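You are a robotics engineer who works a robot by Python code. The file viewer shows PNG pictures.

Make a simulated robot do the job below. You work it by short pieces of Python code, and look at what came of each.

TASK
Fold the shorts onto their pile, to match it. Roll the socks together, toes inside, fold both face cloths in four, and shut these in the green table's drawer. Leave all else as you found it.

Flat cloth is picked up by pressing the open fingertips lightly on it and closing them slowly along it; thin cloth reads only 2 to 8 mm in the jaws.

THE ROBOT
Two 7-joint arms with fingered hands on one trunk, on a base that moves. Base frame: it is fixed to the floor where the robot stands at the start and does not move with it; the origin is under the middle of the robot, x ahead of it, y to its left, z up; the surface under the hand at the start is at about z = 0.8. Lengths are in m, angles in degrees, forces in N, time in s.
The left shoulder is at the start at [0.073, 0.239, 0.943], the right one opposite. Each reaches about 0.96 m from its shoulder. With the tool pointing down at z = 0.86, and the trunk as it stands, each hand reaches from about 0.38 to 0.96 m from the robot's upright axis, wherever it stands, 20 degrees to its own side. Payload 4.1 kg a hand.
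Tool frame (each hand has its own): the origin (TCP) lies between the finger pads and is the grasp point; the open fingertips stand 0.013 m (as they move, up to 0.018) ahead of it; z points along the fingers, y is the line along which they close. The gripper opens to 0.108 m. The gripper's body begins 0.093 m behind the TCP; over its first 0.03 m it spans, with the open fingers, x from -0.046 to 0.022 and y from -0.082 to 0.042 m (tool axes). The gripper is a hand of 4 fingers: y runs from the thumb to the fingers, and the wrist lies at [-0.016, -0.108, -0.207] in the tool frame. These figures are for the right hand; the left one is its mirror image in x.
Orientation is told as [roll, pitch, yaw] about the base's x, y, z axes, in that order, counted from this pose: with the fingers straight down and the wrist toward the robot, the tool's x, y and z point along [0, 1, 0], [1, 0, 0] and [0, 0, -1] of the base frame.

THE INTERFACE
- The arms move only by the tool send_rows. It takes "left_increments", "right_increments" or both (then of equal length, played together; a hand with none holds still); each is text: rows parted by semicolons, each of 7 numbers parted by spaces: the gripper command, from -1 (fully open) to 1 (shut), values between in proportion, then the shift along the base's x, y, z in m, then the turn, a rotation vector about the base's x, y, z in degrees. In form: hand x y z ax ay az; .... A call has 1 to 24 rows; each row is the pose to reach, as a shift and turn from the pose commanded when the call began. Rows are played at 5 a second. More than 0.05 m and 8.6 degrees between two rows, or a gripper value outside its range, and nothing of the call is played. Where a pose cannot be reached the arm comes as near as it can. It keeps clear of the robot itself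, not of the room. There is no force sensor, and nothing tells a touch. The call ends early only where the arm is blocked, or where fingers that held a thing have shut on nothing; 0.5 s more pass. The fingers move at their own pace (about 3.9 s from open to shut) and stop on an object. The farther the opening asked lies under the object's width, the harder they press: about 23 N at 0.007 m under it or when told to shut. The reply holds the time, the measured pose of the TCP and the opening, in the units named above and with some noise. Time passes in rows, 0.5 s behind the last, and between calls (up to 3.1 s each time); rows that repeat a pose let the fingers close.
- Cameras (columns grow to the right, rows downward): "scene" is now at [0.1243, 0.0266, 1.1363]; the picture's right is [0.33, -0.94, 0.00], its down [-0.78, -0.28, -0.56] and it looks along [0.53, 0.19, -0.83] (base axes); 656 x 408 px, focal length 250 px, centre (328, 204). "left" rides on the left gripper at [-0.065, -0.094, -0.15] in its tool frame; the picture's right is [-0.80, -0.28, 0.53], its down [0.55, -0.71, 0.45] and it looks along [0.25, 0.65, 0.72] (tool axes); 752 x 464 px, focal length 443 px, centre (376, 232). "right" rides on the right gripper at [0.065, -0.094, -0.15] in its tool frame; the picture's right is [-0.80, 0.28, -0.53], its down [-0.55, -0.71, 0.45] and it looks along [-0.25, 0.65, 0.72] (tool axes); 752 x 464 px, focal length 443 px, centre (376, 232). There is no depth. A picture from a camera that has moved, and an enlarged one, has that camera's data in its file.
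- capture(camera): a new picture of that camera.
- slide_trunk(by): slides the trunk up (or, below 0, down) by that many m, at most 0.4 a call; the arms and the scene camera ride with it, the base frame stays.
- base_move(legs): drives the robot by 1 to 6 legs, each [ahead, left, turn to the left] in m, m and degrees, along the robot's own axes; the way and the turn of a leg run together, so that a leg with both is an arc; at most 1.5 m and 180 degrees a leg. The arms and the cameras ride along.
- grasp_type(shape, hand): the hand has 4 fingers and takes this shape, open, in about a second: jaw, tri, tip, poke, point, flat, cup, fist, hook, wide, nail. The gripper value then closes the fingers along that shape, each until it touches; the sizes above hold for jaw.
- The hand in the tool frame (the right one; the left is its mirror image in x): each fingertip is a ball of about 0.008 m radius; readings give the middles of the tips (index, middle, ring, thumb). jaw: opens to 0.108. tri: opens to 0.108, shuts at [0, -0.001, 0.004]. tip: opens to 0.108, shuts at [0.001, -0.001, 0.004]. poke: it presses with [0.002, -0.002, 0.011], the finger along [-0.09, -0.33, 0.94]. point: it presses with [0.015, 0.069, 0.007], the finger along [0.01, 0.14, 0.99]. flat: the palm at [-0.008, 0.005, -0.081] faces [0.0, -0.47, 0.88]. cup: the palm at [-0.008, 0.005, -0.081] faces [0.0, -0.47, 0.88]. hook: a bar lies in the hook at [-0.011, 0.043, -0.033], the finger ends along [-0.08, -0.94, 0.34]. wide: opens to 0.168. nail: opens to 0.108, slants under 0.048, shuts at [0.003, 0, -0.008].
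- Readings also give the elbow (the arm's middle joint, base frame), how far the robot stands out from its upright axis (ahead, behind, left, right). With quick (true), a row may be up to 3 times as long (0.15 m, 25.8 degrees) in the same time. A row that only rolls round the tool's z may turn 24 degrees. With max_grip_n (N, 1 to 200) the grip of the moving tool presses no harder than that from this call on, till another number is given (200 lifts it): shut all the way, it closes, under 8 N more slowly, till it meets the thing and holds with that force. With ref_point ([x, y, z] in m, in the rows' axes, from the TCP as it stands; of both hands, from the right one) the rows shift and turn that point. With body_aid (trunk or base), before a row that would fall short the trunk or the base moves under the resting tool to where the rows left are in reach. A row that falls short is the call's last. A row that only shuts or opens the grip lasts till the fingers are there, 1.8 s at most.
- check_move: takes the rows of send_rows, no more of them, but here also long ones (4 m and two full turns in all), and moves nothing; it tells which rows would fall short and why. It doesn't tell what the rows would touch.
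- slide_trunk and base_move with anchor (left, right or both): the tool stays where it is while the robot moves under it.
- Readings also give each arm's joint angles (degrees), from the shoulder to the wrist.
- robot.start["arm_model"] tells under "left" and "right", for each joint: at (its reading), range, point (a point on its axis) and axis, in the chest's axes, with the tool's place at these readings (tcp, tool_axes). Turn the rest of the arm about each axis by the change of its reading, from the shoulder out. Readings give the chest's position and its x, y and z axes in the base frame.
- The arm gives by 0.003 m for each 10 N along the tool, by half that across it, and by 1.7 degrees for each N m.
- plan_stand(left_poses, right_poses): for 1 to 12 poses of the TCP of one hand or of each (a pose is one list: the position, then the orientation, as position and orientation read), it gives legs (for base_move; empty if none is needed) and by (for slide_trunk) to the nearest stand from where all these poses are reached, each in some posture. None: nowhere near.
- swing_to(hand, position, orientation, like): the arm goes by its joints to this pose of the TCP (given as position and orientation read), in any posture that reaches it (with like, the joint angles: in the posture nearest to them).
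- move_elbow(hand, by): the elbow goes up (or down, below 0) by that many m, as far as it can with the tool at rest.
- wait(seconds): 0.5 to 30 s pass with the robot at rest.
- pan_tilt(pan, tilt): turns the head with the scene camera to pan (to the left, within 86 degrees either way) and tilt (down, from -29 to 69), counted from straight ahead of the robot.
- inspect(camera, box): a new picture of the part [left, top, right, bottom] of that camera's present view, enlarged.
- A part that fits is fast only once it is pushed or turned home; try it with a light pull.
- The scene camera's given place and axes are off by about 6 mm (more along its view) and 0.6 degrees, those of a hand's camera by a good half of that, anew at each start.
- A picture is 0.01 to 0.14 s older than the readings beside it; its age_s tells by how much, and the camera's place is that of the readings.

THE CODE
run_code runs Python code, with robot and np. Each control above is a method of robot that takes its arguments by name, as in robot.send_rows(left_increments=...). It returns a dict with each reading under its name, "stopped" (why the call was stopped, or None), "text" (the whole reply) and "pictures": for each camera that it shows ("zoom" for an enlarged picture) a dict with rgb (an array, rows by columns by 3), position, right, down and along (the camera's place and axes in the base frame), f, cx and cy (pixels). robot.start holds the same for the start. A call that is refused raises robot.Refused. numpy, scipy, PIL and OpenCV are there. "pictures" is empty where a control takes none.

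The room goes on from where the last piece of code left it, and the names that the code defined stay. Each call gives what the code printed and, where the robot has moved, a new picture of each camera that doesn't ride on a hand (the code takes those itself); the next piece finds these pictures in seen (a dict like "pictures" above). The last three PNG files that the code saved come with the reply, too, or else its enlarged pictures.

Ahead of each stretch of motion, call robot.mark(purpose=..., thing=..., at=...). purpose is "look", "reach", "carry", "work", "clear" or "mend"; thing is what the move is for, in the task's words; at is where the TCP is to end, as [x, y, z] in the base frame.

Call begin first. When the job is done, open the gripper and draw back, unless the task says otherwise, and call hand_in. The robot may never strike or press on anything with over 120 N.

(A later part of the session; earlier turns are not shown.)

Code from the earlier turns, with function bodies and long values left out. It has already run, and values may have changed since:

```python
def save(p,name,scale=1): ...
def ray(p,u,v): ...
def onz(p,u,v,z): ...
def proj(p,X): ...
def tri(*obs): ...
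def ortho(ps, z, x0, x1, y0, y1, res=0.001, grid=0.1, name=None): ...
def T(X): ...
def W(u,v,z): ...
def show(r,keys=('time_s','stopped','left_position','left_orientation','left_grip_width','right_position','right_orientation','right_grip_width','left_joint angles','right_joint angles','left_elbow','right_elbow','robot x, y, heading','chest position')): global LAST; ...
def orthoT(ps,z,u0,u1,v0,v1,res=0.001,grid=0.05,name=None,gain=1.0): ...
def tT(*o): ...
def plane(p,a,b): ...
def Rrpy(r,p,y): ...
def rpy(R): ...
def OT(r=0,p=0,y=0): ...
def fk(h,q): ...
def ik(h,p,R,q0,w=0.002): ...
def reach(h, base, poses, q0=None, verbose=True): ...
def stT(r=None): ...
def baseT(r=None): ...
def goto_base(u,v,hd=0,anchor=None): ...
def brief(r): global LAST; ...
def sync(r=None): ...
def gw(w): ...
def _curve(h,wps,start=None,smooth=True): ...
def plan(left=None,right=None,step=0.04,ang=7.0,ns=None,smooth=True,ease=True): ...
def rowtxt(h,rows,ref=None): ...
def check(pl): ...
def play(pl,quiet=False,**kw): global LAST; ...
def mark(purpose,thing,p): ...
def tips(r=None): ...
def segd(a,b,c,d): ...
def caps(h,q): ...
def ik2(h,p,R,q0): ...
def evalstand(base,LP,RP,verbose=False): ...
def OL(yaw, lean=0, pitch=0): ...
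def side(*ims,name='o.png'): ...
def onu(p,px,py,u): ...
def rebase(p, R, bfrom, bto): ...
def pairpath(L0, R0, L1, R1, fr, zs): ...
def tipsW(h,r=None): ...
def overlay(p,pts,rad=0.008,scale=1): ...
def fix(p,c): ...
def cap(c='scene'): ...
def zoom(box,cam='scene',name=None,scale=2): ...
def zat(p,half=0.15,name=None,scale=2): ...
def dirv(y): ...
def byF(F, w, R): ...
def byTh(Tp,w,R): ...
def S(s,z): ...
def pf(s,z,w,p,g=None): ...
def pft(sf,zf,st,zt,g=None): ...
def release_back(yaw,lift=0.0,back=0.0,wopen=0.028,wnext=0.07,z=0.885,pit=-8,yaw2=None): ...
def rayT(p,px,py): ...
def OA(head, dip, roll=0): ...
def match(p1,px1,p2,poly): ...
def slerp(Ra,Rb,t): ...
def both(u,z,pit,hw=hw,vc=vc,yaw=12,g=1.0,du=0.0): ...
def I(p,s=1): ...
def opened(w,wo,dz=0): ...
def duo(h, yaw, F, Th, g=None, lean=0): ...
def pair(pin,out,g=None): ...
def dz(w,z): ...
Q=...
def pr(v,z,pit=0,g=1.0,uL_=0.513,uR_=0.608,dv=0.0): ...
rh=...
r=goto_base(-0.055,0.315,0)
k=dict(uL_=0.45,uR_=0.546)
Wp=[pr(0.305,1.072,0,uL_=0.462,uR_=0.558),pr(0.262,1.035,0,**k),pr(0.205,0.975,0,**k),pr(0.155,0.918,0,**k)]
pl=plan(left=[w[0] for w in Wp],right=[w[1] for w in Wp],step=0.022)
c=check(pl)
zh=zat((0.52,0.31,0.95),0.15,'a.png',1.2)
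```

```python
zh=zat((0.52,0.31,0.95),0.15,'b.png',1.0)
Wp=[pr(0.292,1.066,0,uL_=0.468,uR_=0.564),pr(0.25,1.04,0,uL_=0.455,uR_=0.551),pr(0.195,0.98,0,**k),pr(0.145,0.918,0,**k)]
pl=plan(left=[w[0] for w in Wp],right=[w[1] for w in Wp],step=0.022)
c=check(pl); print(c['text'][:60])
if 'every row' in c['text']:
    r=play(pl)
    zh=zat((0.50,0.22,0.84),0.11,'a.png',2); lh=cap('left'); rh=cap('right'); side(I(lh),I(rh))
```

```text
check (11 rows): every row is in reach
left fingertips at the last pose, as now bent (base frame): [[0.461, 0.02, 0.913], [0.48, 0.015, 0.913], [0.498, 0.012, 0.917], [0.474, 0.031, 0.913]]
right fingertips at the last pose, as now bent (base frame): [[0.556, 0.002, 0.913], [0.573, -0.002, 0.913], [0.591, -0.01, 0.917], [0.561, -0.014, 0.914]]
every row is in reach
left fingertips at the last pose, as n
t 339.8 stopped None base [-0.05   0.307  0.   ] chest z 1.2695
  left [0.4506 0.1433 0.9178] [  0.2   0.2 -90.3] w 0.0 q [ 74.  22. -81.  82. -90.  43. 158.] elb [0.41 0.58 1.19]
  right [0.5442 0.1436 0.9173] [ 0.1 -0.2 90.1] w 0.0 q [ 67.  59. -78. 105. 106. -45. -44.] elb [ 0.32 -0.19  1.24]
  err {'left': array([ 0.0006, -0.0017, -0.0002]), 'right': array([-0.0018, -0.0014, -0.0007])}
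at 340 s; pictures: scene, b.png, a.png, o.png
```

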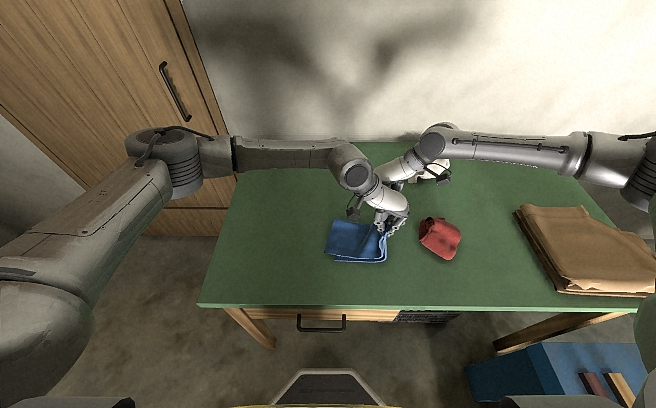

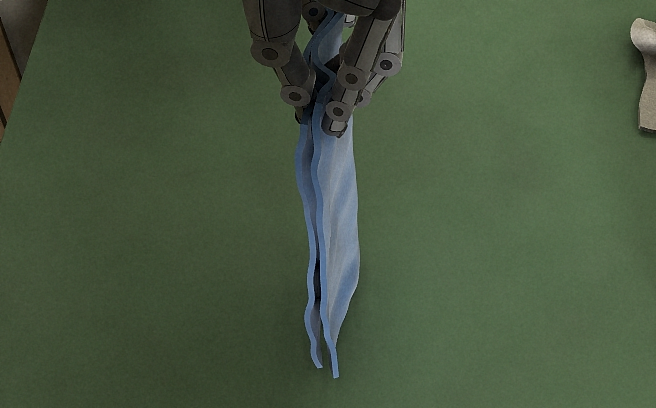

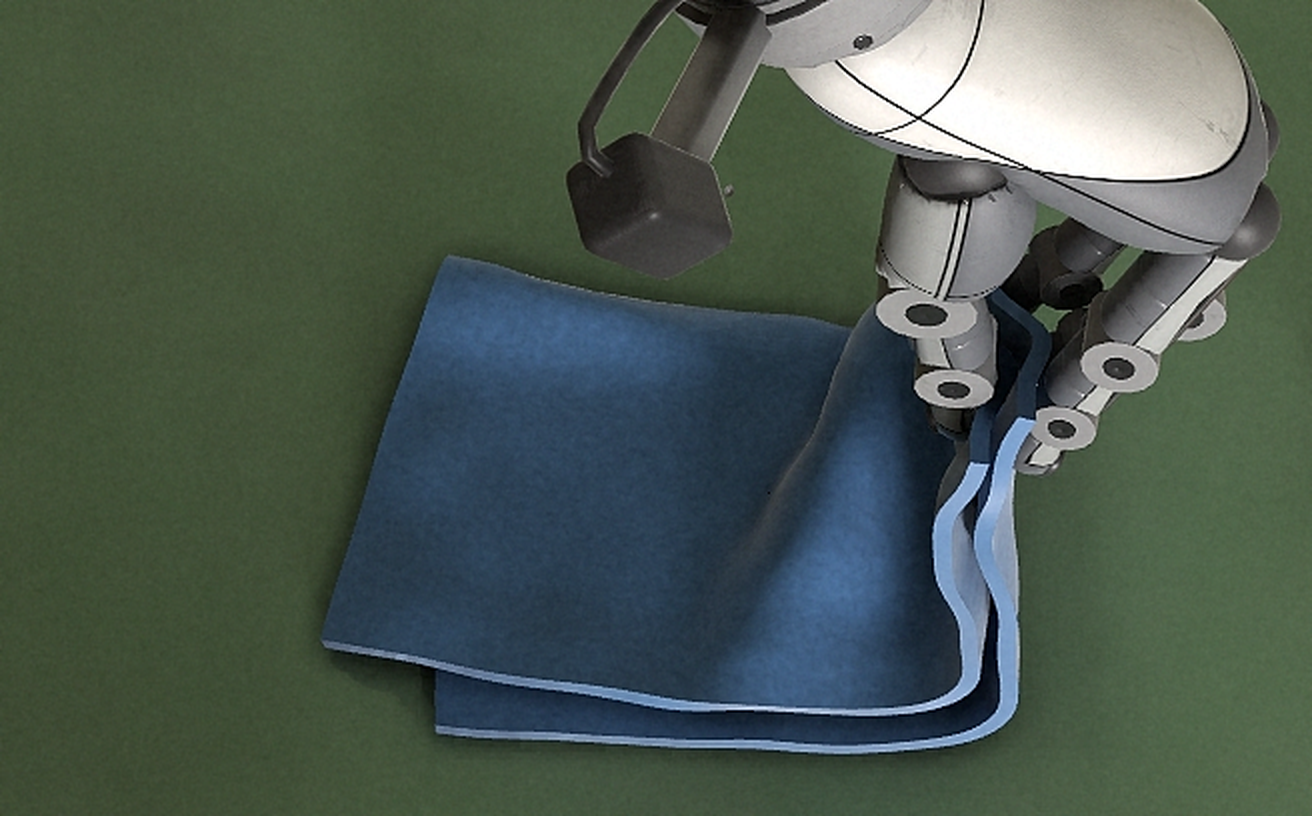

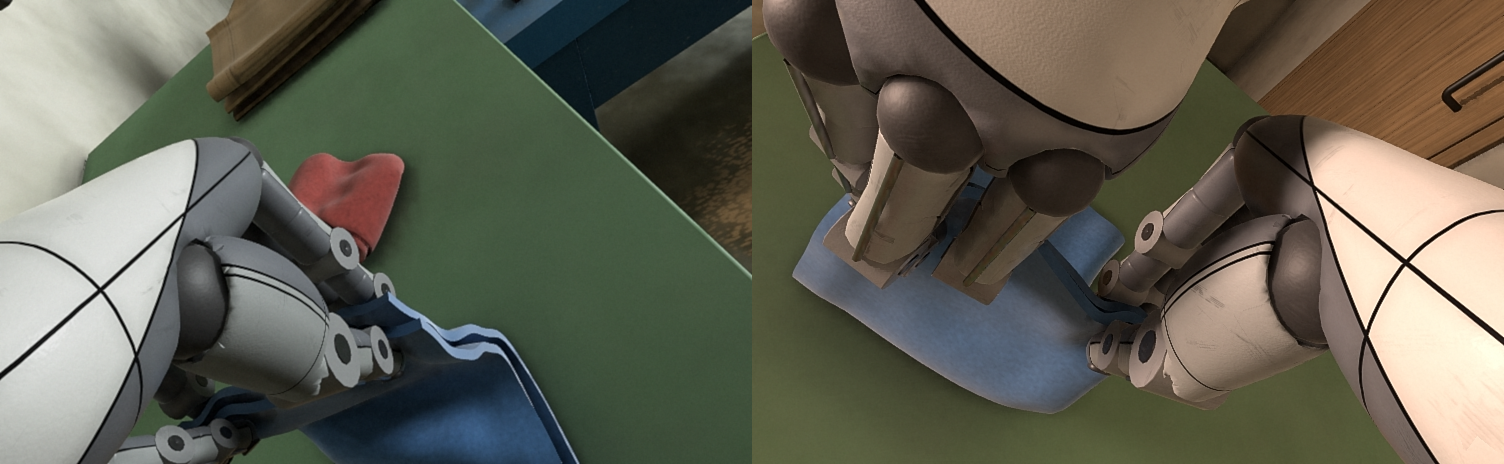

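```python
for nm,px,z in [('C inner',(324,641),0.807),('B outer',(437,729),0.804),('far L',(449,258),0.814),('far mid',(700,308),0.812),('far R',(850,327),0.812),('inner edge',(700,703),0.809),('outer edge',(700,740),0.804),('outer bend',(960,738),0.806)]:
    print(nm,np.round(T(onz(zh,px[0]/2,px[1]/2,z)),4))
print(tT((zh,975/2,463/2),(lh,418,316)),tT((zh,1022/2,420/2),(lh,390,296)))
im=orthoT(zh,0.808,0.38,0.62,0.10,0.34,res=0.0003,grid=0.02,name='a.png')
```

```text
C inner [0.4483 0.3112 0.807 ]
B outer [0.4241 0.2814 0.804 ]
far L [0.5701 0.2754 0.814 ]
far mid [0.5535 0.203  0.812 ]
far R [0.5468 0.1603 0.812 ]
inner edge [0.429  0.2126 0.809 ]
outer edge [0.421  0.2127 0.804 ]
outer bend [0.4205 0.1452 0.806 ]
(array([0.4179, 0.1644, 0.9458]), [array([ 2.3, -2.9]), array([4.8, 1.8])]) (array([0.4228, 0.1556, 0.9534]), [array([ 0.1, -0.2]), array([0.2, 0.1])])
at 340 s; pictures: a.png
```

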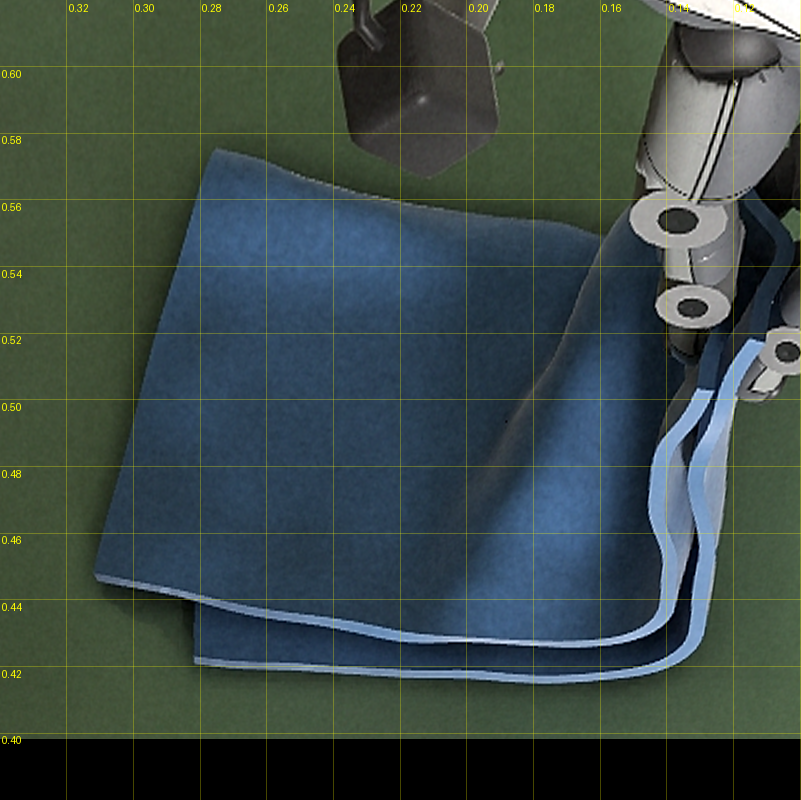

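```python
Wp=[pr(0.15,1.0,0,**k),pr(0.15,1.08,0,**k),pr(0.152,1.082,0,**k),pr(0.178,1.064,0,**k),pr(0.22,1.038,0,**k),pr(0.275,0.98,0,**k),pr(0.322,0.918,0,**k)]
pl=plan(left=[w[0] for w in Wp],right=[w[1] for w in Wp],step=[0.035,0.03,0.02,0.02,0.022,0.022,0.022],ns=[0,0,2,0,0,0,0])
c=check(pl); print(c['text'][:60])
if 'every row' in c['text']:
    mark('mend','blue face cloth',Wp[-1][0][0])
    r=play(pl)
    zh=zat((0.50,0.24,0.84),0.11,'a.png',2); lh=cap('left'); rh=cap('right'); side(I(lh),I(rh))
```

```text
check (19 rows): every row is in reach
left fingertips at the last pose, as now bent (base frame): [[0.507, 0.191, 0.913], [0.527, 0.185, 0.913], [0.544, 0.183, 0.917], [0.521, 0.202, 0.913]]
right fingertips at the last pose, as now bent (base frame): [[0.603, 0.173, 0.913], [0.62, 0.168, 0.913], [0.638, 0.161, 0.917], [0.607, 0.156, 0.914]]
every row is in reach
left fingertips at the last pose, as n
t 344.1 stopped None base [-0.05   0.307  0.   ] chest z 1.2697
  left [0.4505 0.3222 0.9184] [  0.2  -0.1 -90.3] w 0.0 q [ 64.  46. -78.  98. -85.  44. 144.] elb [0.35 0.74 1.19]
  right [0.5447 0.3233 0.9176] [ 0.2  0.  90.1] w 0.0 q [ 75.  40. -85. 101.  93. -39. -21.] elb [ 0.39 -0.07  1.23]
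  err {'left': array([0.0005, 0.0002, 0.0004]), 'right': array([-0.0013,  0.0013, -0.0004])}
at 344 s; pictures: scene, a.png, o.png
```

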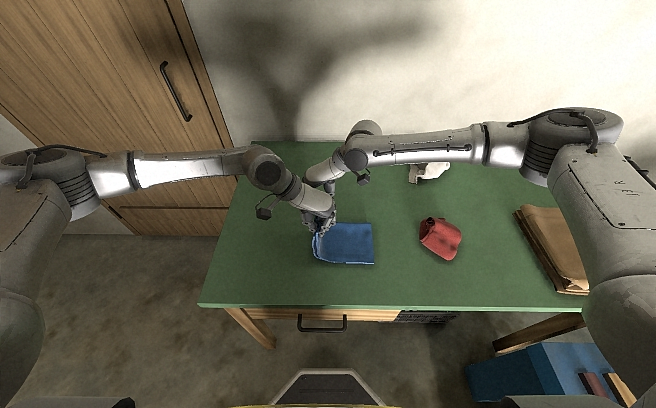

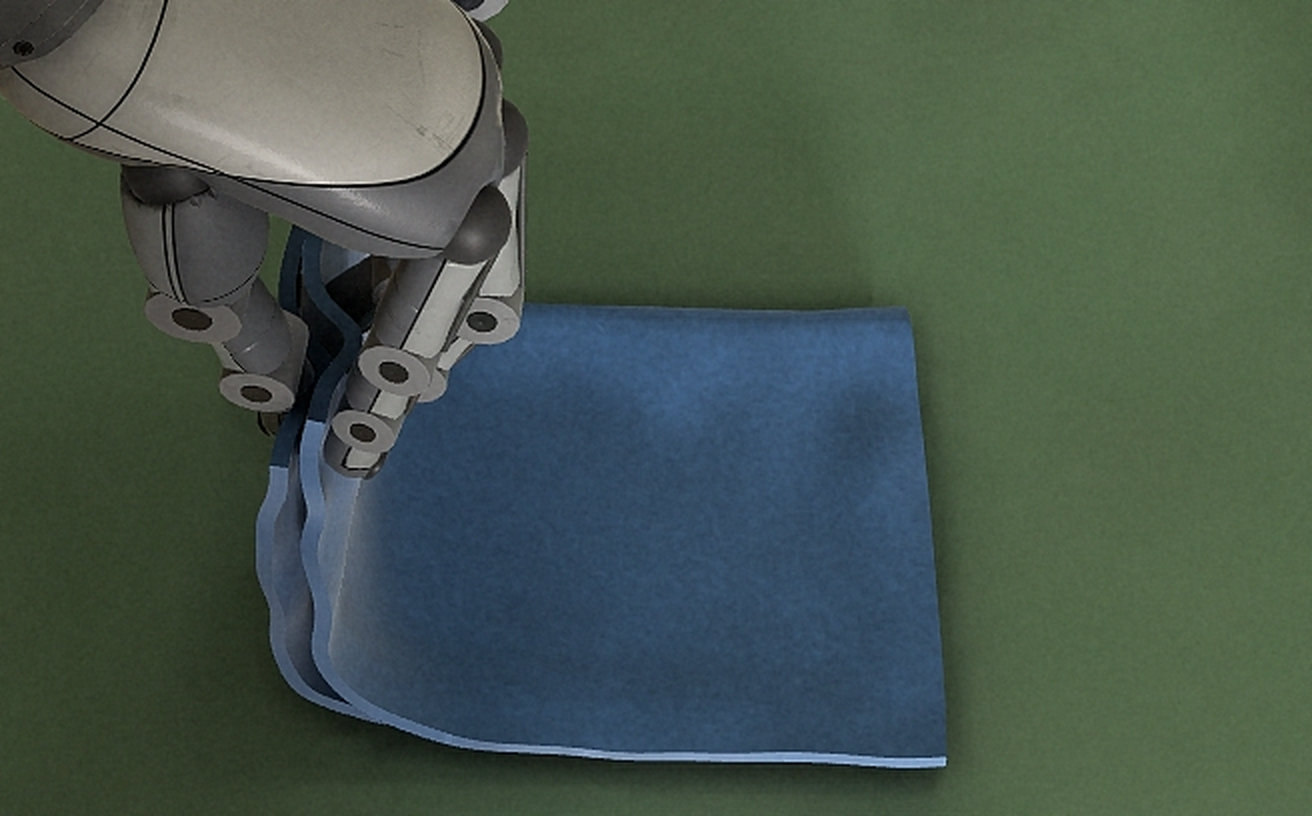

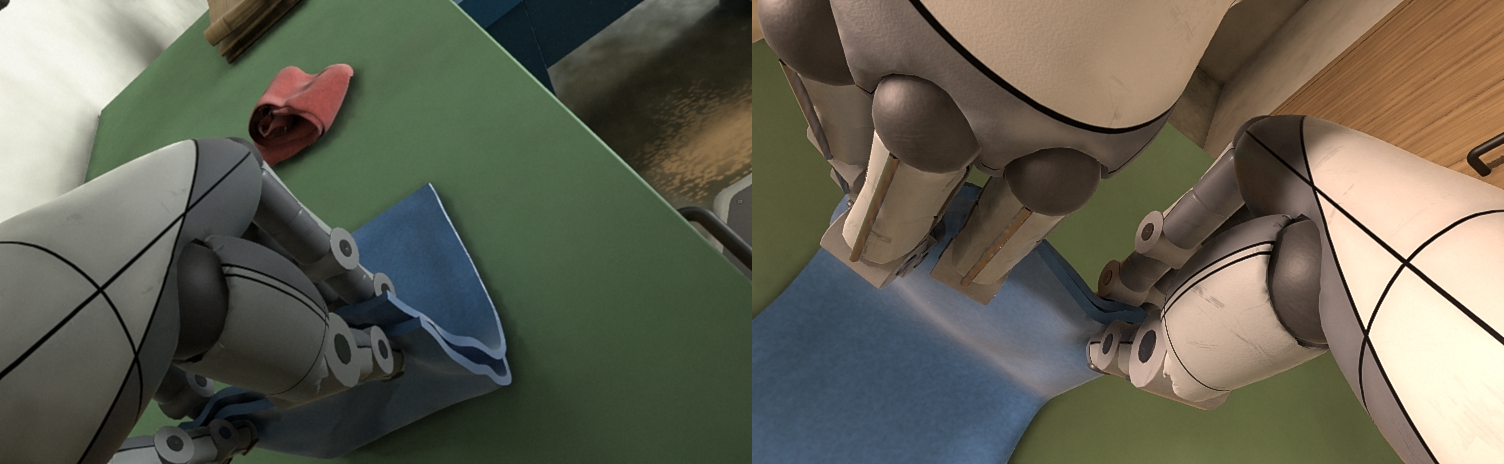

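```python
for nm,px,z in [('B',(946,759),0.807),('far R',(908,309),0.813),('far mid',(560,303),0.813),('edge',(520,746),0.808)]:
    print(nm,np.round(T(onz(zh,px[0]/2,px[1]/2,z)),4))
print(tT((zh,278/2,466/2),(lh,418,316)),tT((zh,315/2,421/2),(lh,390,296)))
zl=zoom([400,160,560,400],'left','l.png',1.5)
```

```text
B [0.4144 0.1689 0.807 ]
far R [0.5528 0.1641 0.813 ]
far mid [0.5549 0.2648 0.813 ]
edge [0.4175 0.2793 0.808 ]
(array([0.4211, 0.3372, 0.9379]), [array([ 0.3, -0.7]), array([0.9, 0.1])]) (array([0.4259, 0.3291, 0.9469]), [array([-0.6,  1.8]), array([-2.5, -0. ])])
at 344 s; pictures: l.png
```

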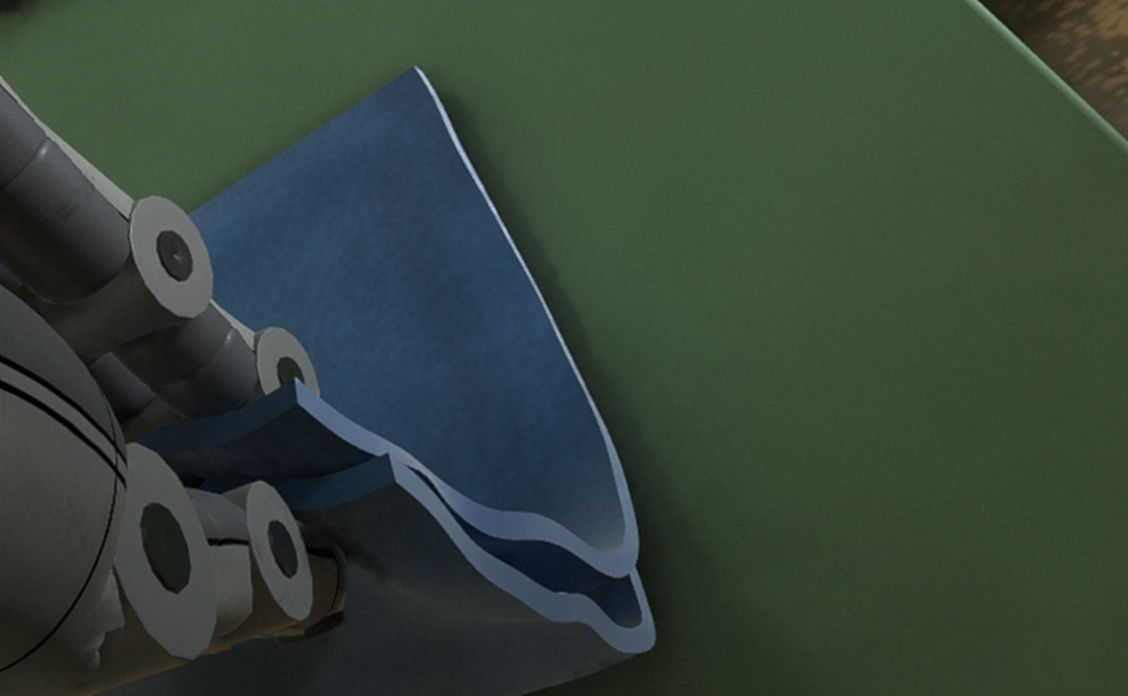

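```python
k=dict(uL_=0.446,uR_=0.542)
Wp=[pr(0.295,0.916,-4,uL_=0.449,uR_=0.545),pr(0.255,0.903,-12,uL_=0.447,uR_=0.543),pr(0.220,0.875,-21,**k),pr(0.200,0.848,-27,dv=0.002,**k),pr(0.193,0.833,-30,dv=0.002,**k)]
pl=plan(left=[w[0] for w in Wp],right=[w[1] for w in Wp],step=0.02)
c=check(pl); print(c['text'][:60])
if 'every row' in c['text']:
    mark('work','blue face cloth',Wp[-1][0][0])
    r=play(pl)
    zh=zat((0.48,0.23,0.82),0.085,'a.png',2); lh=cap('left'); rh=cap('right'); side(I(lh),I(rh)); tips()
```

```text
check (9 rows): every row is in reach
left fingertips at the last pose, as now bent (base frame): [[0.471, 0.072, 0.827], [0.49, 0.066, 0.826], [0.507, 0.062, 0.831], [0.483, 0.081, 0.834]]
right fingertips at the last pose, as now bent (base frame): [[0.565, 0.05, 0.831], [0.582, 0.045, 0.831], [0.599, 0.036, 0.833], [0.57, 0.034, 0.824]]
every row is in reach
left fingertips at the last pose, as n
t 346.4 stopped None base [-0.05   0.307  0.   ] chest z 1.2701
  left [0.4468 0.1933 0.833 ] [  0.   30.1 -90.2] w 0.0 q [ 78.  10. -91.  68. -95.  63. 163.] elb [0.41 0.49 1.19]
  right [0.54   0.1898 0.8328] [  0.2 -29.9  90.1] w 0.0 q [ 41.  46. -53.  84. 129. -51. -83.] elb [ 0.28 -0.16  1.09]
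  err {'left': array([ 0.0008, -0.0017, -0.    ]), 'right': array([-0.002 , -0.0012, -0.0002])}
left tool [[-0.0107, 0.0034, 0.0054], [0.0087, 0.0034, 0.0047], [0.0275, 0.0018, 0.0003], [-0.0005, -0.0093, 0.0052]] 
   z [0.8186 0.8192 0.8238 0.8252]
right tool [[0.01, 0.0038, 0.0056], [-0.0077, 0.0051, 0.0057], [-0.0272, 0.0007, 0.0012], [0.0017, -0.0099, 0.0039]] 
   z [0.8219 0.8224 0.824  0.8165]
at 346 s; pictures: scene, a.png, o.png
```

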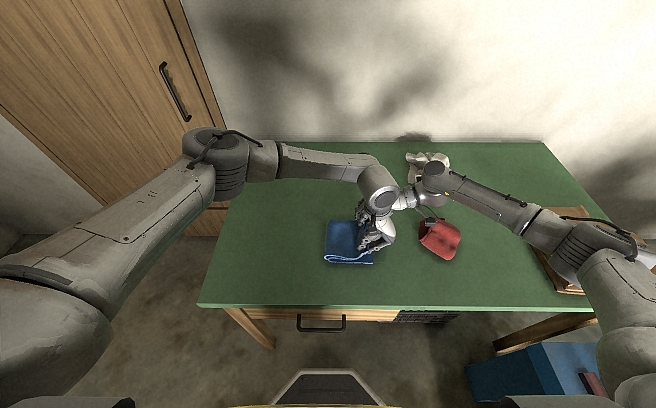

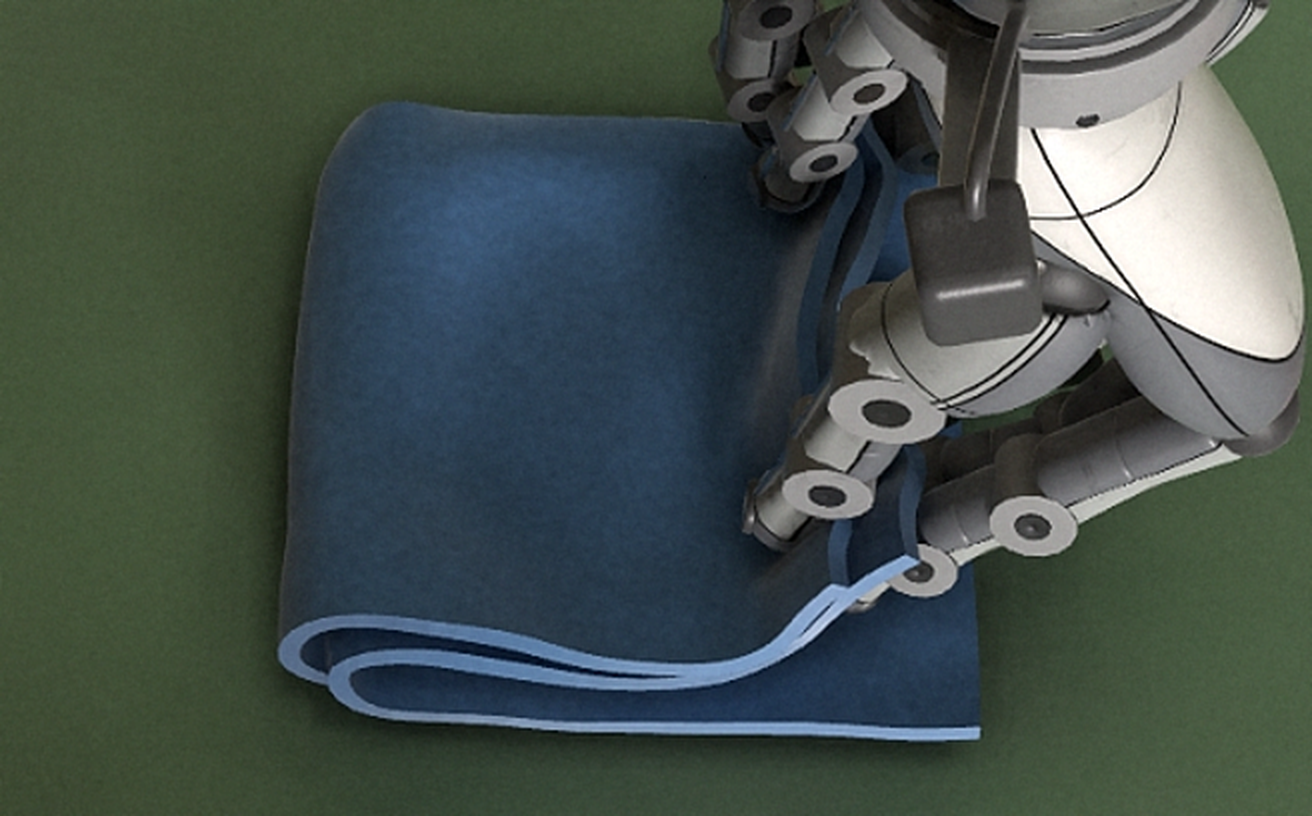

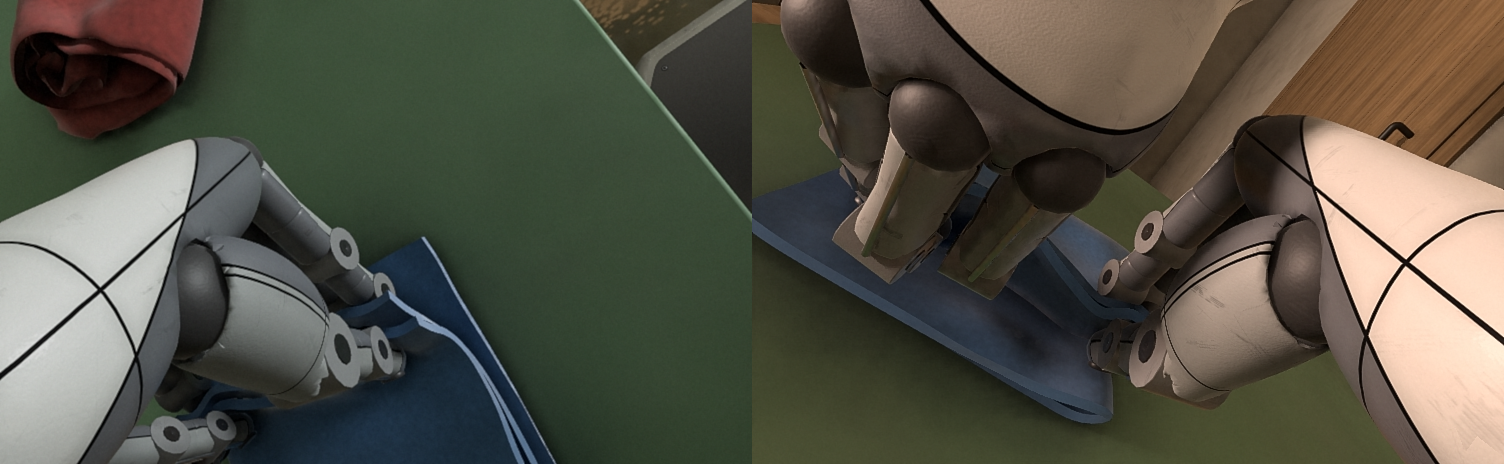

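```python
def pair2(uL,uR,up,lo,g=None): return duo('left',-90,(uL,*lo),(uL,*up),g),duo('right',90,(uR,*up),(uR,*lo),g)
a=pr(0.189,0.832,-30,dv=0.002,**k)
Q=[a,pair2(0.446,0.542,(0.197,0.832),(0.152,0.823)),pair2(0.446,0.542,(0.188,0.836),(0.137,0.828)),pair2(0.446,0.542,(0.188,0.875),(0.132,0.872))]
Lw=[q[0] for q in Q]+[((0.50,0.20,0.93),OL(-65,0,0),gw(0.046))]
Rw=[q[1] for q in Q]+[((0.54,0.0,0.96),OL(65,0,-10),gw(0.046))]
pl=plan(left=Lw,right=Rw,ns=[1,6,2,2,4],ang=8)
c=check(pl); print(c['text'][:60])
print(evalstand((-0.05,0.307,0,1.27),[x[:2] for x in pl['left'][8:]],[x[:2] for x in pl['right'][8:]]))
for a_,b_ in list(zip(pl['left'],pl['right']))[9:]: print(np.round(a_[0],3),np.round(rpy(a_[1])),np.round(b_[0],3),np.round(rpy(b_[1])),evalstand((-0.05,0.307,0,1.27),[a_[:2]],[b_[:2]]))
```

```text
check (19 rows): every row is in reach
left fingertips at the last pose, as now bent (base frame): [[0.525, 0.055, 0.925], [0.544, 0.058, 0.925], [0.562, 0.063, 0.929], [0.532, 0.071, 0.925]]
right fingertips at the last pose, as now bent (base frame): [[0.516, -0.132, 0.956], [0.53, -0.143, 0.956], [0.542, -0.159, 0.959], [0.514, -0.149, 0.954]]
every row is in reach
left fingertips at the last pose, as n
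(np.float64(0.0), np.float64(0.014), 34)
[0.446 0.166 0.833] [  0.  10. -90.] [0.542 0.166 0.833] [  0. -10.  90.] (np.float64(0.0), np.float64(0.014), 36)
[0.446 0.162 0.836] [  0.   9. -90.] [0.542 0.162 0.836] [ 0. -9. 90.] (np.float64(0.0), np.float64(0.014), 35)
[0.446 0.161 0.848] [  0.   7. -90.] [0.542 0.161 0.848] [ 0. -7. 90.] (np.float64(0.0), np.float64(0.014), 37)
[0.446 0.16  0.87 ] [  0.   4. -90.] [0.542 0.16  0.868] [ 0. -4. 90.] (np.float64(0.0), np.float64(0.014), 38)
[0.447 0.16  0.884] [  0.   3. -88.] [0.542 0.157 0.886] [-0. -4. 88.] (np.float64(0.0), np.float64(0.015), 39)
[0.451 0.163 0.896] [  0.   2. -83.] [0.542 0.144 0.901] [-0. -5. 83.] (np.float64(0.0), np.float64(0.021), 38)
[0.459 0.169 0.907] [  0.   2. -79.] [0.542 0.12  0.917] [-0. -6. 79.] (np.float64(0.0), np.float64(0.027), 36)
[0.47  0.177 0.917] [  0.   1. -74.] [0.541 0.086 0.932] [-0. -7. 74.] (np.float64(0.0), np.float64(0.046), 34)
[0.484 0.188 0.924] [  0.   1. -70.] [0.541 0.046 0.946] [-0. -9. 70.] (np.float64(0.0), np.float64(0.084), 33)
[0.5  0.2  0.93] [  0.   0. -65.] [ 0.54 -0.    0.96] [ -0. -10.  65.] (np.float64(0.0), np.float64(0.136), 34)
at 346 s; pictures: scene
```

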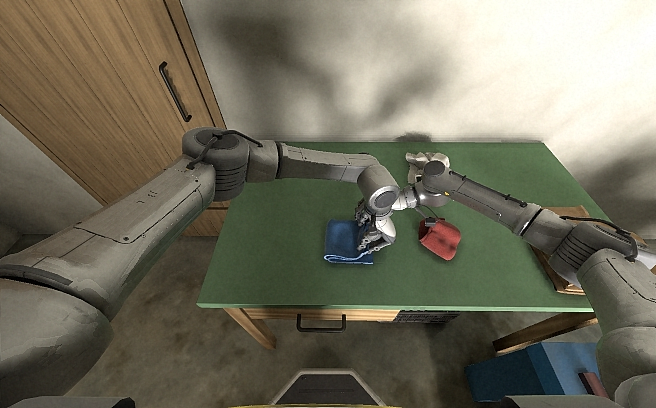

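```python
Lw=[q[0] for q in Q]+[((0.56,0.22,0.94),OL(-35,0,-3),gw(0.046))]
Rw=[q[1] for q in Q]+[((0.50,-0.14,1.0),OL(35,0,-10),gw(0.046))]
pl=plan(left=Lw,right=Rw,ns=[1,6,2,2,4],ang=8,step=0.045)
c=check(pl); print(c['text'][:60])
print([evalstand((-0.05,0.307,0,1.27),[a_[:2]],[b_[:2]])[1] for a_,b_ in list(zip(pl['left'],pl['right']))[9:]])
if 'every row' in c['text']:
    mark('clear','blue face cloth',Lw[-1][0])
    r=play(pl)
    zh=zat((0.48,0.23,0.82),0.085,'a.png',1.5); zw=zat((0.80,-0.07,0.82),0.11,'b.png',2); save(cap('left'),'l.png',1)
```

```text
check (28 rows): left hand would fall short: row 24 (row 24: joint 5, 7 at its end (1 is at the shoulder); short by 0.017 m and 5.0 degrees; another posture of the arm reaches the last pose; with body_aid the robot looks for a place from which the rows are in reach)
left fingertips at the last pose, as now bent (base frame): [[0.592, 0.054, 0.935], [0.608, 0.067, 0.935], [0.62, 0.08, 0.939], [0.591, 0.071, 0.935]]
right fingertips at the last pose, as now bent (base frame): [[0.446, -0.256, 0.996], [0.453, -0.272, 0.996], [0.455, -0.292, 0.999], [0.436, -0.269, 0.994]]
left hand would fall short: row 24 (row 24: joint 5, 7 at it
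[np.float64(0.014), np.float64(0.014), np.float64(0.014), np.float64(0.014), np.float64(0.014), np.float64(0.014), np.float64(0.014), np.float64(0.014), np.float64(0.015), np.float64(0.019), np.float64(0.019), np.float64(0.024), np.float64(0.037), np.float64(0.061), np.float64(0.095), np.float64(0.137), np.float64(0.186), np.float64(0.24), np.float64(0.265)]
at 346 s; pictures: scene
```

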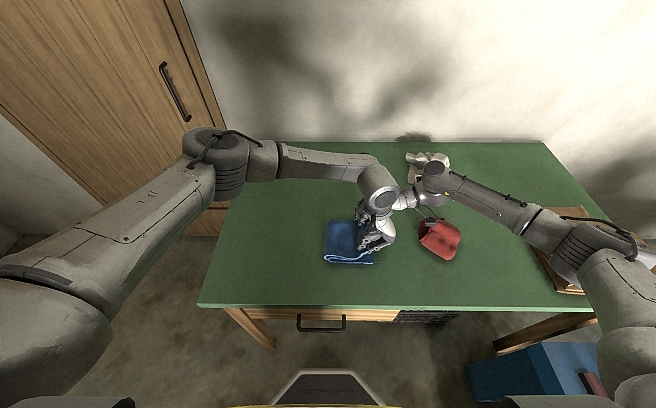

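```python
Lw=[q[0] for q in Q]+[((0.50,0.25,0.96),OL(-80,0,0),gw(0.046))]
pl=plan(left=Lw,right=Rw,ns=[1,6,2,2,4],ang=8,step=0.045)
c=check(pl); print(c['text'][:60])
print([float(evalstand((-0.05,0.307,0,1.27),[a_[:2]],[b_[:2]])[1]) for a_,b_ in list(zip(pl['left'],pl['right']))[9:]])
if 'every row' in c['text']:
    mark('clear','blue face cloth',Lw[-1][0])
    r=play(pl)
    zh=zat((0.48,0.23,0.82),0.085,'a.png',1.5); zw=zat((0.80,-0.07,0.82),0.11,'b.png',2); save(cap('left'),'l.png',1)
```

```text
check (28 rows): every row is in reach
left fingertips at the last pose, as now bent (base frame): [[0.537, 0.106, 0.955], [0.557, 0.104, 0.955], [0.575, 0.105, 0.959], [0.548, 0.119, 0.955]]
right fingertips at the last pose, as now bent (base frame): [[0.446, -0.256, 0.996], [0.453, -0.272, 0.996], [0.455, -0.292, 0.999], [0.436, -0.269, 0.994]]
every row is in reach
left fingertips at the last pose, as n
[0.014, 0.014, 0.014, 0.014, 0.014, 0.014, 0.014, 0.014, 0.014, 0.017, 0.025, 0.033, 0.05, 0.077, 0.113, 0.156, 0.206, 0.262, 0.281]
t 353.7 stopped None base [-0.05   0.307  0.   ] chest z 1.2705
  left [0.4995 0.2505 0.9599] [  0.    0.  -79.9] w 0.0453 q [ 72.  38. -76.  90. -89.  45. 161.] elb [0.39 0.67 1.21]
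  right [ 0.4995 -0.1397  1.0009] [  0.2 -10.1  35.1] w 0.045 q [ 50. 101. -74. 120.  99. -15. -12.] elb [ 0.09 -0.3   1.35]
  err {'left': array([-0.0005,  0.0005, -0.0001]), 'right': array([-0.0005,  0.0003,  0.0009])}
at 354 s; pictures: scene, a.png, b.png, l.png
```

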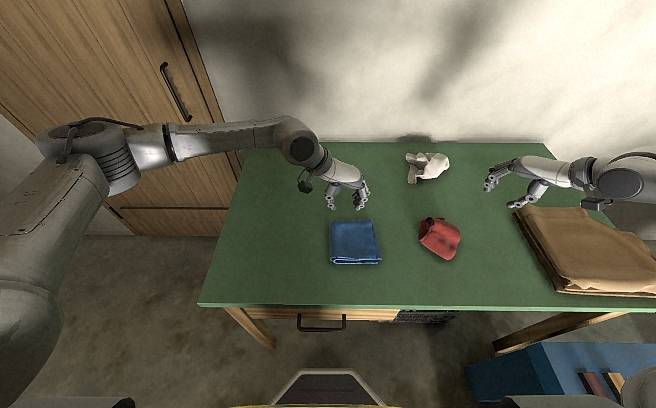

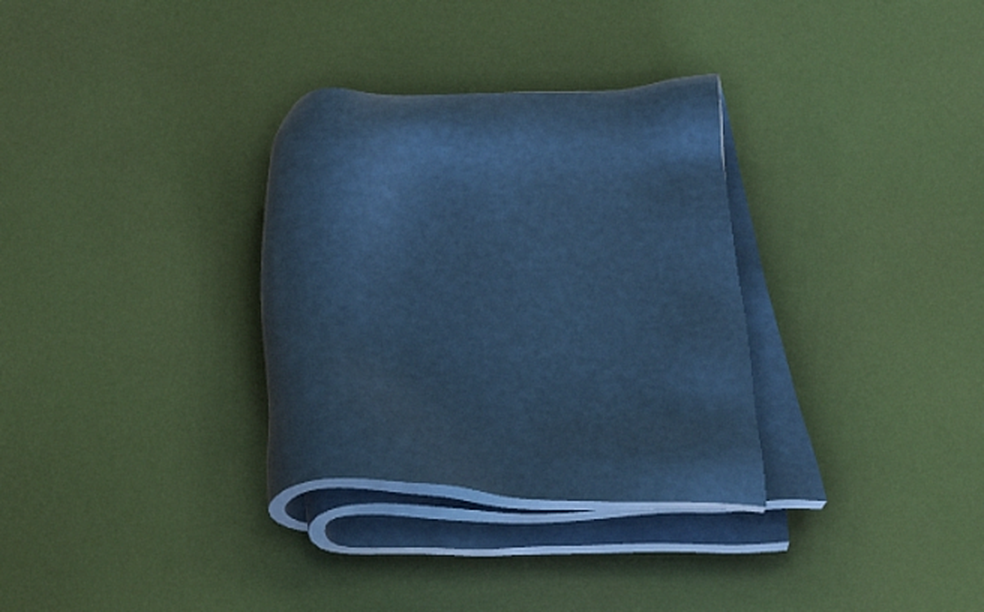

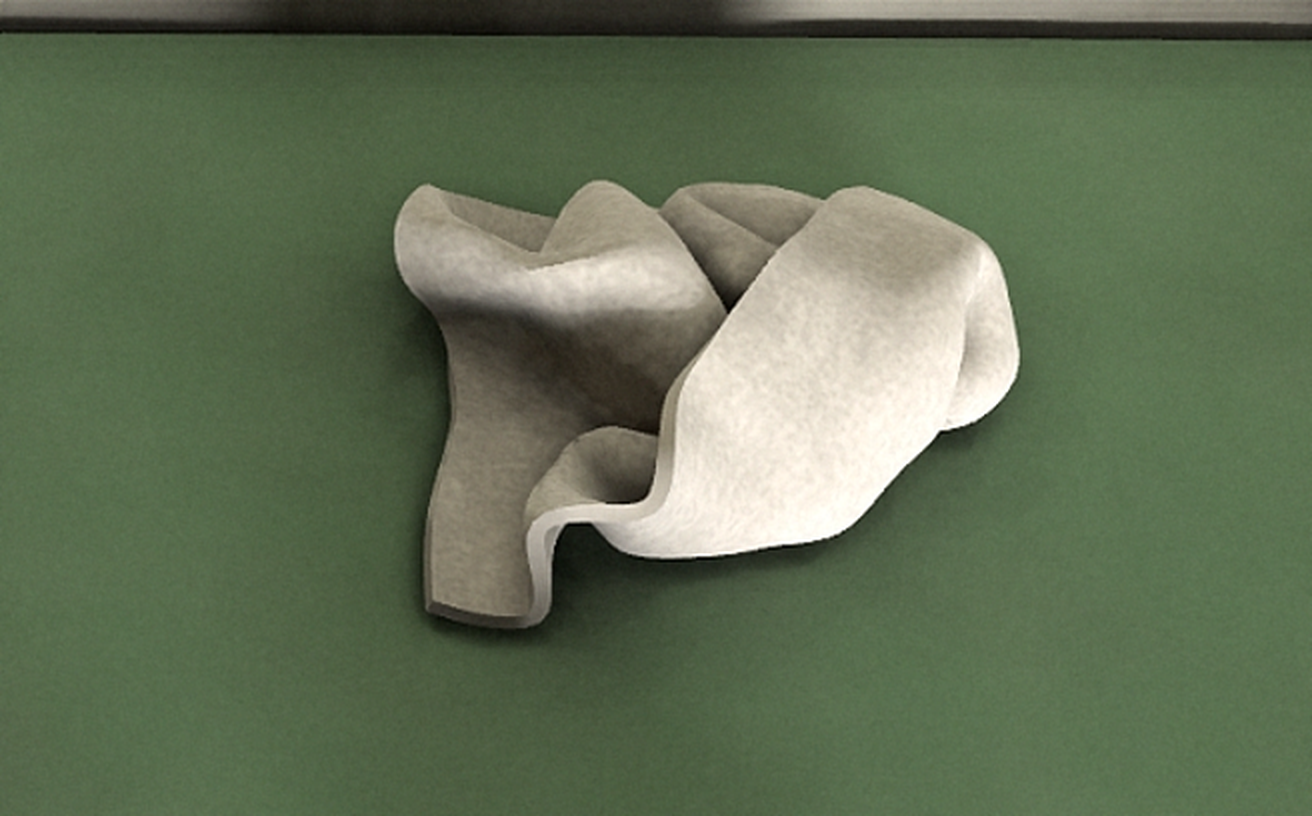

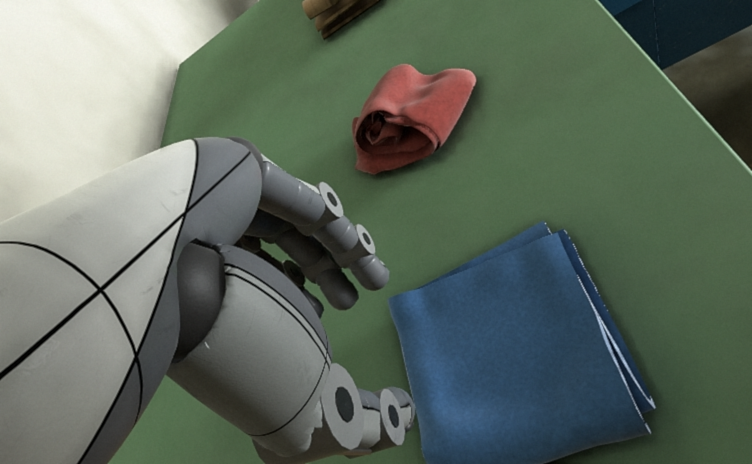

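```python
for nm,px,z in [('corner top',(432,600),0.808),('corner bot',(428,612),0.803),('near edge',(490,615),0.805),('S foot',(530,617),0.805),('left edge',(432,510),0.806),('left edge2',(452,400),0.806),('S base',(527,520),0.81)]:
    print(nm,np.round(T(onz(zw,px[0]/2,px[1]/2,z)),4))
for nm,px,z in [('blue D',(764,505),0.818),('blue A',(826,501),0.812),('blue B',(788,543),0.808),('far R',(718,76),0.82),('far L',(300,100),0.82),('near L',(268,505),0.812),('mid L',(262,290),0.812)]:
    print(nm,np.round(T(onz(zh,px[0]/1.5,px[1]/1.5,z)),4))
q0=[70,30,-70,90,60,-60,40]
for base in [(0.02,0.10,-8,1.27),(0.03,0.15,-10,1.27),(0.03,0.2,-15,1.27),(0.03,0.2,0,1.27)]:
    print(base); reach('left',base,[((0.745,-0.02,0.90),OL(-10,0,-2)),((0.745,-0.02,0.812),OL(-10,0,-2))],q0=q0)
```

```text
corner top [0.7416 0.0003 0.808 ]
corner bot [0.7421 0.     0.803 ]
near edge [ 0.739 -0.015  0.805]
S foot [ 0.7383 -0.0253  0.805 ]
left edge [ 0.7774 -0.0076  0.806 ]
left edge2 [ 0.821  -0.0222  0.806 ]
S base [ 0.7694 -0.0302  0.81  ]
blue D [0.421  0.1627 0.818 ]
blue A [0.4252 0.1445 0.812 ]
blue B [0.4149 0.1555 0.808 ]
far R [0.5616 0.1593 0.82  ]
far L [0.5528 0.285  0.82  ]
near L [0.4241 0.2954 0.812 ]
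mid L [0.4917 0.2966 0.812 ]
(0.02, 0.1, -8, 1.27)
left [ 0.74 -0.02  0.9 ] [  0.  -2. -10.] err 0.000 0.0 [ 61.  22. -72.  82.  27. -71.  77.] elbow [0.49 0.32 1.12]
left [ 0.74 -0.02  0.81] [  0.  -2. -10.] err 0.000 0.0 [ 57.  17. -76.  71.  21. -62.  79.] elbow [0.47 0.31 1.08]
(0.03, 0.15, -10, 1.27)
left [ 0.74 -0.02  0.9 ] [  0.  -2. -10.] err 0.000 0.0 [ 63.  18. -73.  79.  27. -73.  80.] elbow [0.51 0.33 1.12]
left [ 0.74 -0.02  0.81] [  0.  -2. -10.] err 0.000 0.0 [ 58.  14. -78.  68.  22. -63.  82.] elbow [0.48 0.31 1.08]
(0.03, 0.2, -15, 1.27)
left [ 0.74 -0.02  0.9 ] [  0.  -2. -10.] err 0.000 0.0 [ 64.  18. -74.  77.  28. -74.  83.] elbow [0.52 0.34 1.12]
left [ 0.74 -0.02  0.81] [  0.  -2. -10.] err 0.000 0.0 [ 59.  13. -78.  65.  23. -64.  85.] elbow [0.5  0.32 1.08]
(0.03, 0.2, 0, 1.27)
left [ 0.74 -0.02  0.9 ] [  0.  -2. -10.] err 0.000 0.0 [ 73.  -3. -80.  54.  34. -63.  77.] elbow [0.46 0.31 1.15]
left [ 0.74 -0.02  0.81] [  0.  -2. -10.] err 0.000 0.0 [ 68. -12. -87.  36.  34. -50.  76.] elbow [0.42 0.27 1.11]
at 354 s; pictures: none, as the robot has not moved
```

```python
YA=-14; dA=dirv(YA); RA=OL(YA,0,-2); Fp=np.array([0.775,-0.021,0]); wA=0.044
pA=byF(Fp+[0,0,0.8095],wA,RA)
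mark('reach','white face cloth',pA)
r=goto_base(0.03,0.20,-15); brief(r); sync()
p1=np.array([0.70,0.02,0.93])
r=robot.swing_to(hand='left',position=[float(x) for x in W(*p1)],orientation=[0,-3,YA-15.3],like=[64,18,-74,80,28,-74,83]); LAST=r; brief(r); sync()
pl=plan(left=[(pA+[0,0.014,0.03],RA,gw(wA))],step=0.035)
c=check(pl); print(c['text'][:60])
if 'every row' in c['text']:
    r=play(pl)
    lh=cap('left'); save(lh,'l.png',1.5); zw=zat((0.77,-0.02,0.82),0.07,'a.png',1.5); tips()
```

```text
t 355.6 stopped None base [  0.032   0.2   -15.2  ] chest z 1.2706
  left [0.5463 0.0042 0.9603] [  0.1   0.  -94.9] w 0.0453 q [ 72.  38. -76.  90. -89.  45. 161.] elb [0.55 0.44 1.21]
  right [ 0.4453 -0.3726  1.0009] [  0.  -10.1  20.1] w 0.045 q [ 50. 101. -74. 120.  98. -15. -11.] elb [ 0.01 -0.43  1.35]
t 358.6 stopped None base [  0.032   0.201 -15.2  ] chest z 1.2702
  left [0.6994 0.0201 0.9295] [ -0.1  -3.1 -14.2] w 0.0453 q [ 57.  25. -66.  95.  22. -83.  78.] elb [0.51 0.4  1.1 ]
  right [ 0.4457 -0.3733  1.0001] [  0.  -10.1  20.1] w 0.045 q [ 50. 101. -74. 120.  98. -15. -11.] elb [ 0.01 -0.43  1.35]
check (3 rows): every row is in reach
left fingertips at the last pose, as now bent (base frame): [[0.743, -0.22, 0.84], [0.752, -0.203, 0.84], [0.761, -0.187, 0.844], [0.694, -0.179, 0.839]]
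every row is in reach
left fingertips at the last pose, as n
t 359.7 stopped None base [  0.032   0.201 -15.2  ] chest z 1.2705
  left [0.7457 0.0001 0.8429] [  0.2  -1.8 -13.7] w 0.0437 q [ 56.  18. -70.  73.  21. -68.  76.] elb [0.5  0.35 1.08]
  right [ 0.4458 -0.3733  1.0002] [  0.  -10.   20.1] w 0.045 q [ 50. 101. -74. 120.  98. -15. -11.] elb [ 0.01 -0.43  1.35]
  err {'left': array([-0.0001, -0.0002,  0.0004])}
left tool [[-0.0084, 0.03, 0.0039], [0.0095, 0.0301, 0.0046], [0.0283, 0.0302, 0.0004], [0.0013, -0.0305, 0.0029]] 
   z [0.8319 0.8313 0.8355 0.831 ]
right tool [[0.0083, 0.0295, 0.0039], [-0.0092, 0.0308, 0.0041], [-0.0277, 0.0309, -0.0005], [-0.0036, -0.0305, 0.0029]] 
   z [0.9935 0.9935 0.9981 0.984 ]
at 360 s; pictures: scene, l.png, a.png
```

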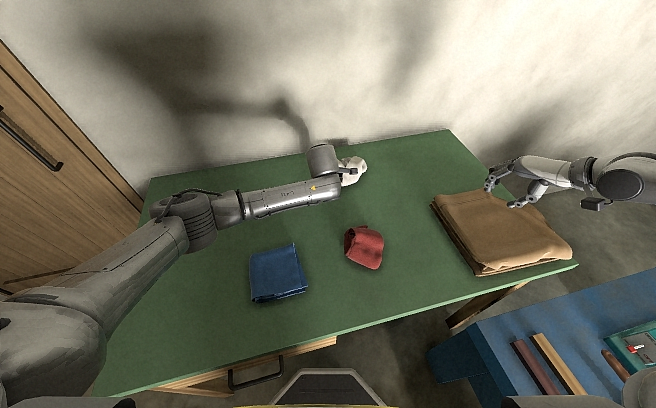

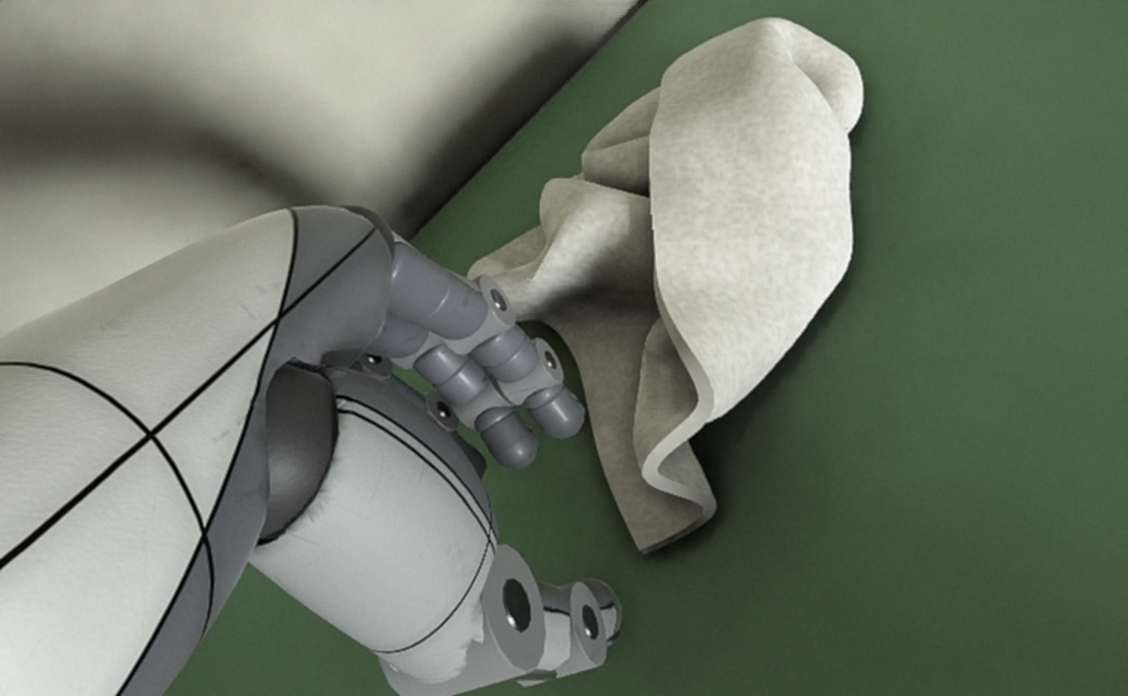

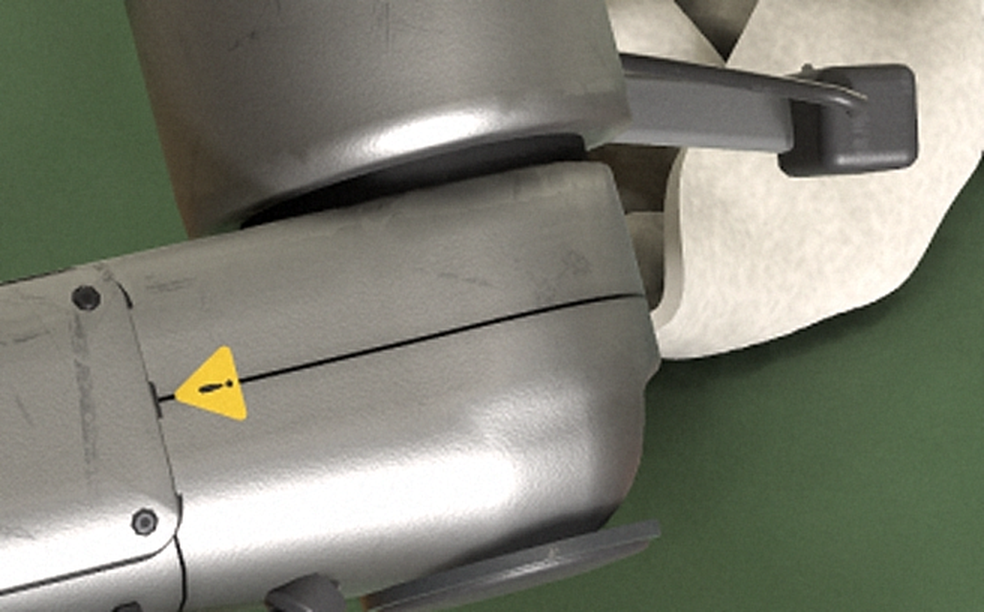

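```python
for nm,px,z in [('corner',(643,550),0.805),('S foot',(705,518),0.803),('left edge',(605,470),0.805),('left edge2',(582,380),0.805)]:
    print(nm,np.round(T(onz(lh,px[0]/1.5,px[1]/1.5,z)),4))
o,d=rayT(lh,645/1.5,470/1.5); print([np.round(o+d*(z-o[2])/d[2],4) for z in (0.815,0.825,0.835)])
o,d=rayT(lh,640/1.5,390/1.5); print([np.round(o+d*(z-o[2])/d[2],4) for z in (0.815,0.825,0.835)])
```

```text
corner [ 0.7383 -0.004   0.805 ]
S foot [ 0.7331 -0.0251  0.803 ]
left edge [ 0.77   -0.0095  0.805 ]
left edge2 [ 0.8076 -0.0233  0.805 ]
[array([ 0.7523, -0.0217,  0.815 ]), array([ 0.7457, -0.0231,  0.825 ]), array([ 0.7391, -0.0244,  0.835 ])]
[array([ 0.7766, -0.0375,  0.815 ]), array([ 0.7686, -0.038 ,  0.825 ]), array([ 0.7606, -0.0384,  0.835 ])]
at 360 s; pictures: none, as the robot has not moved
```

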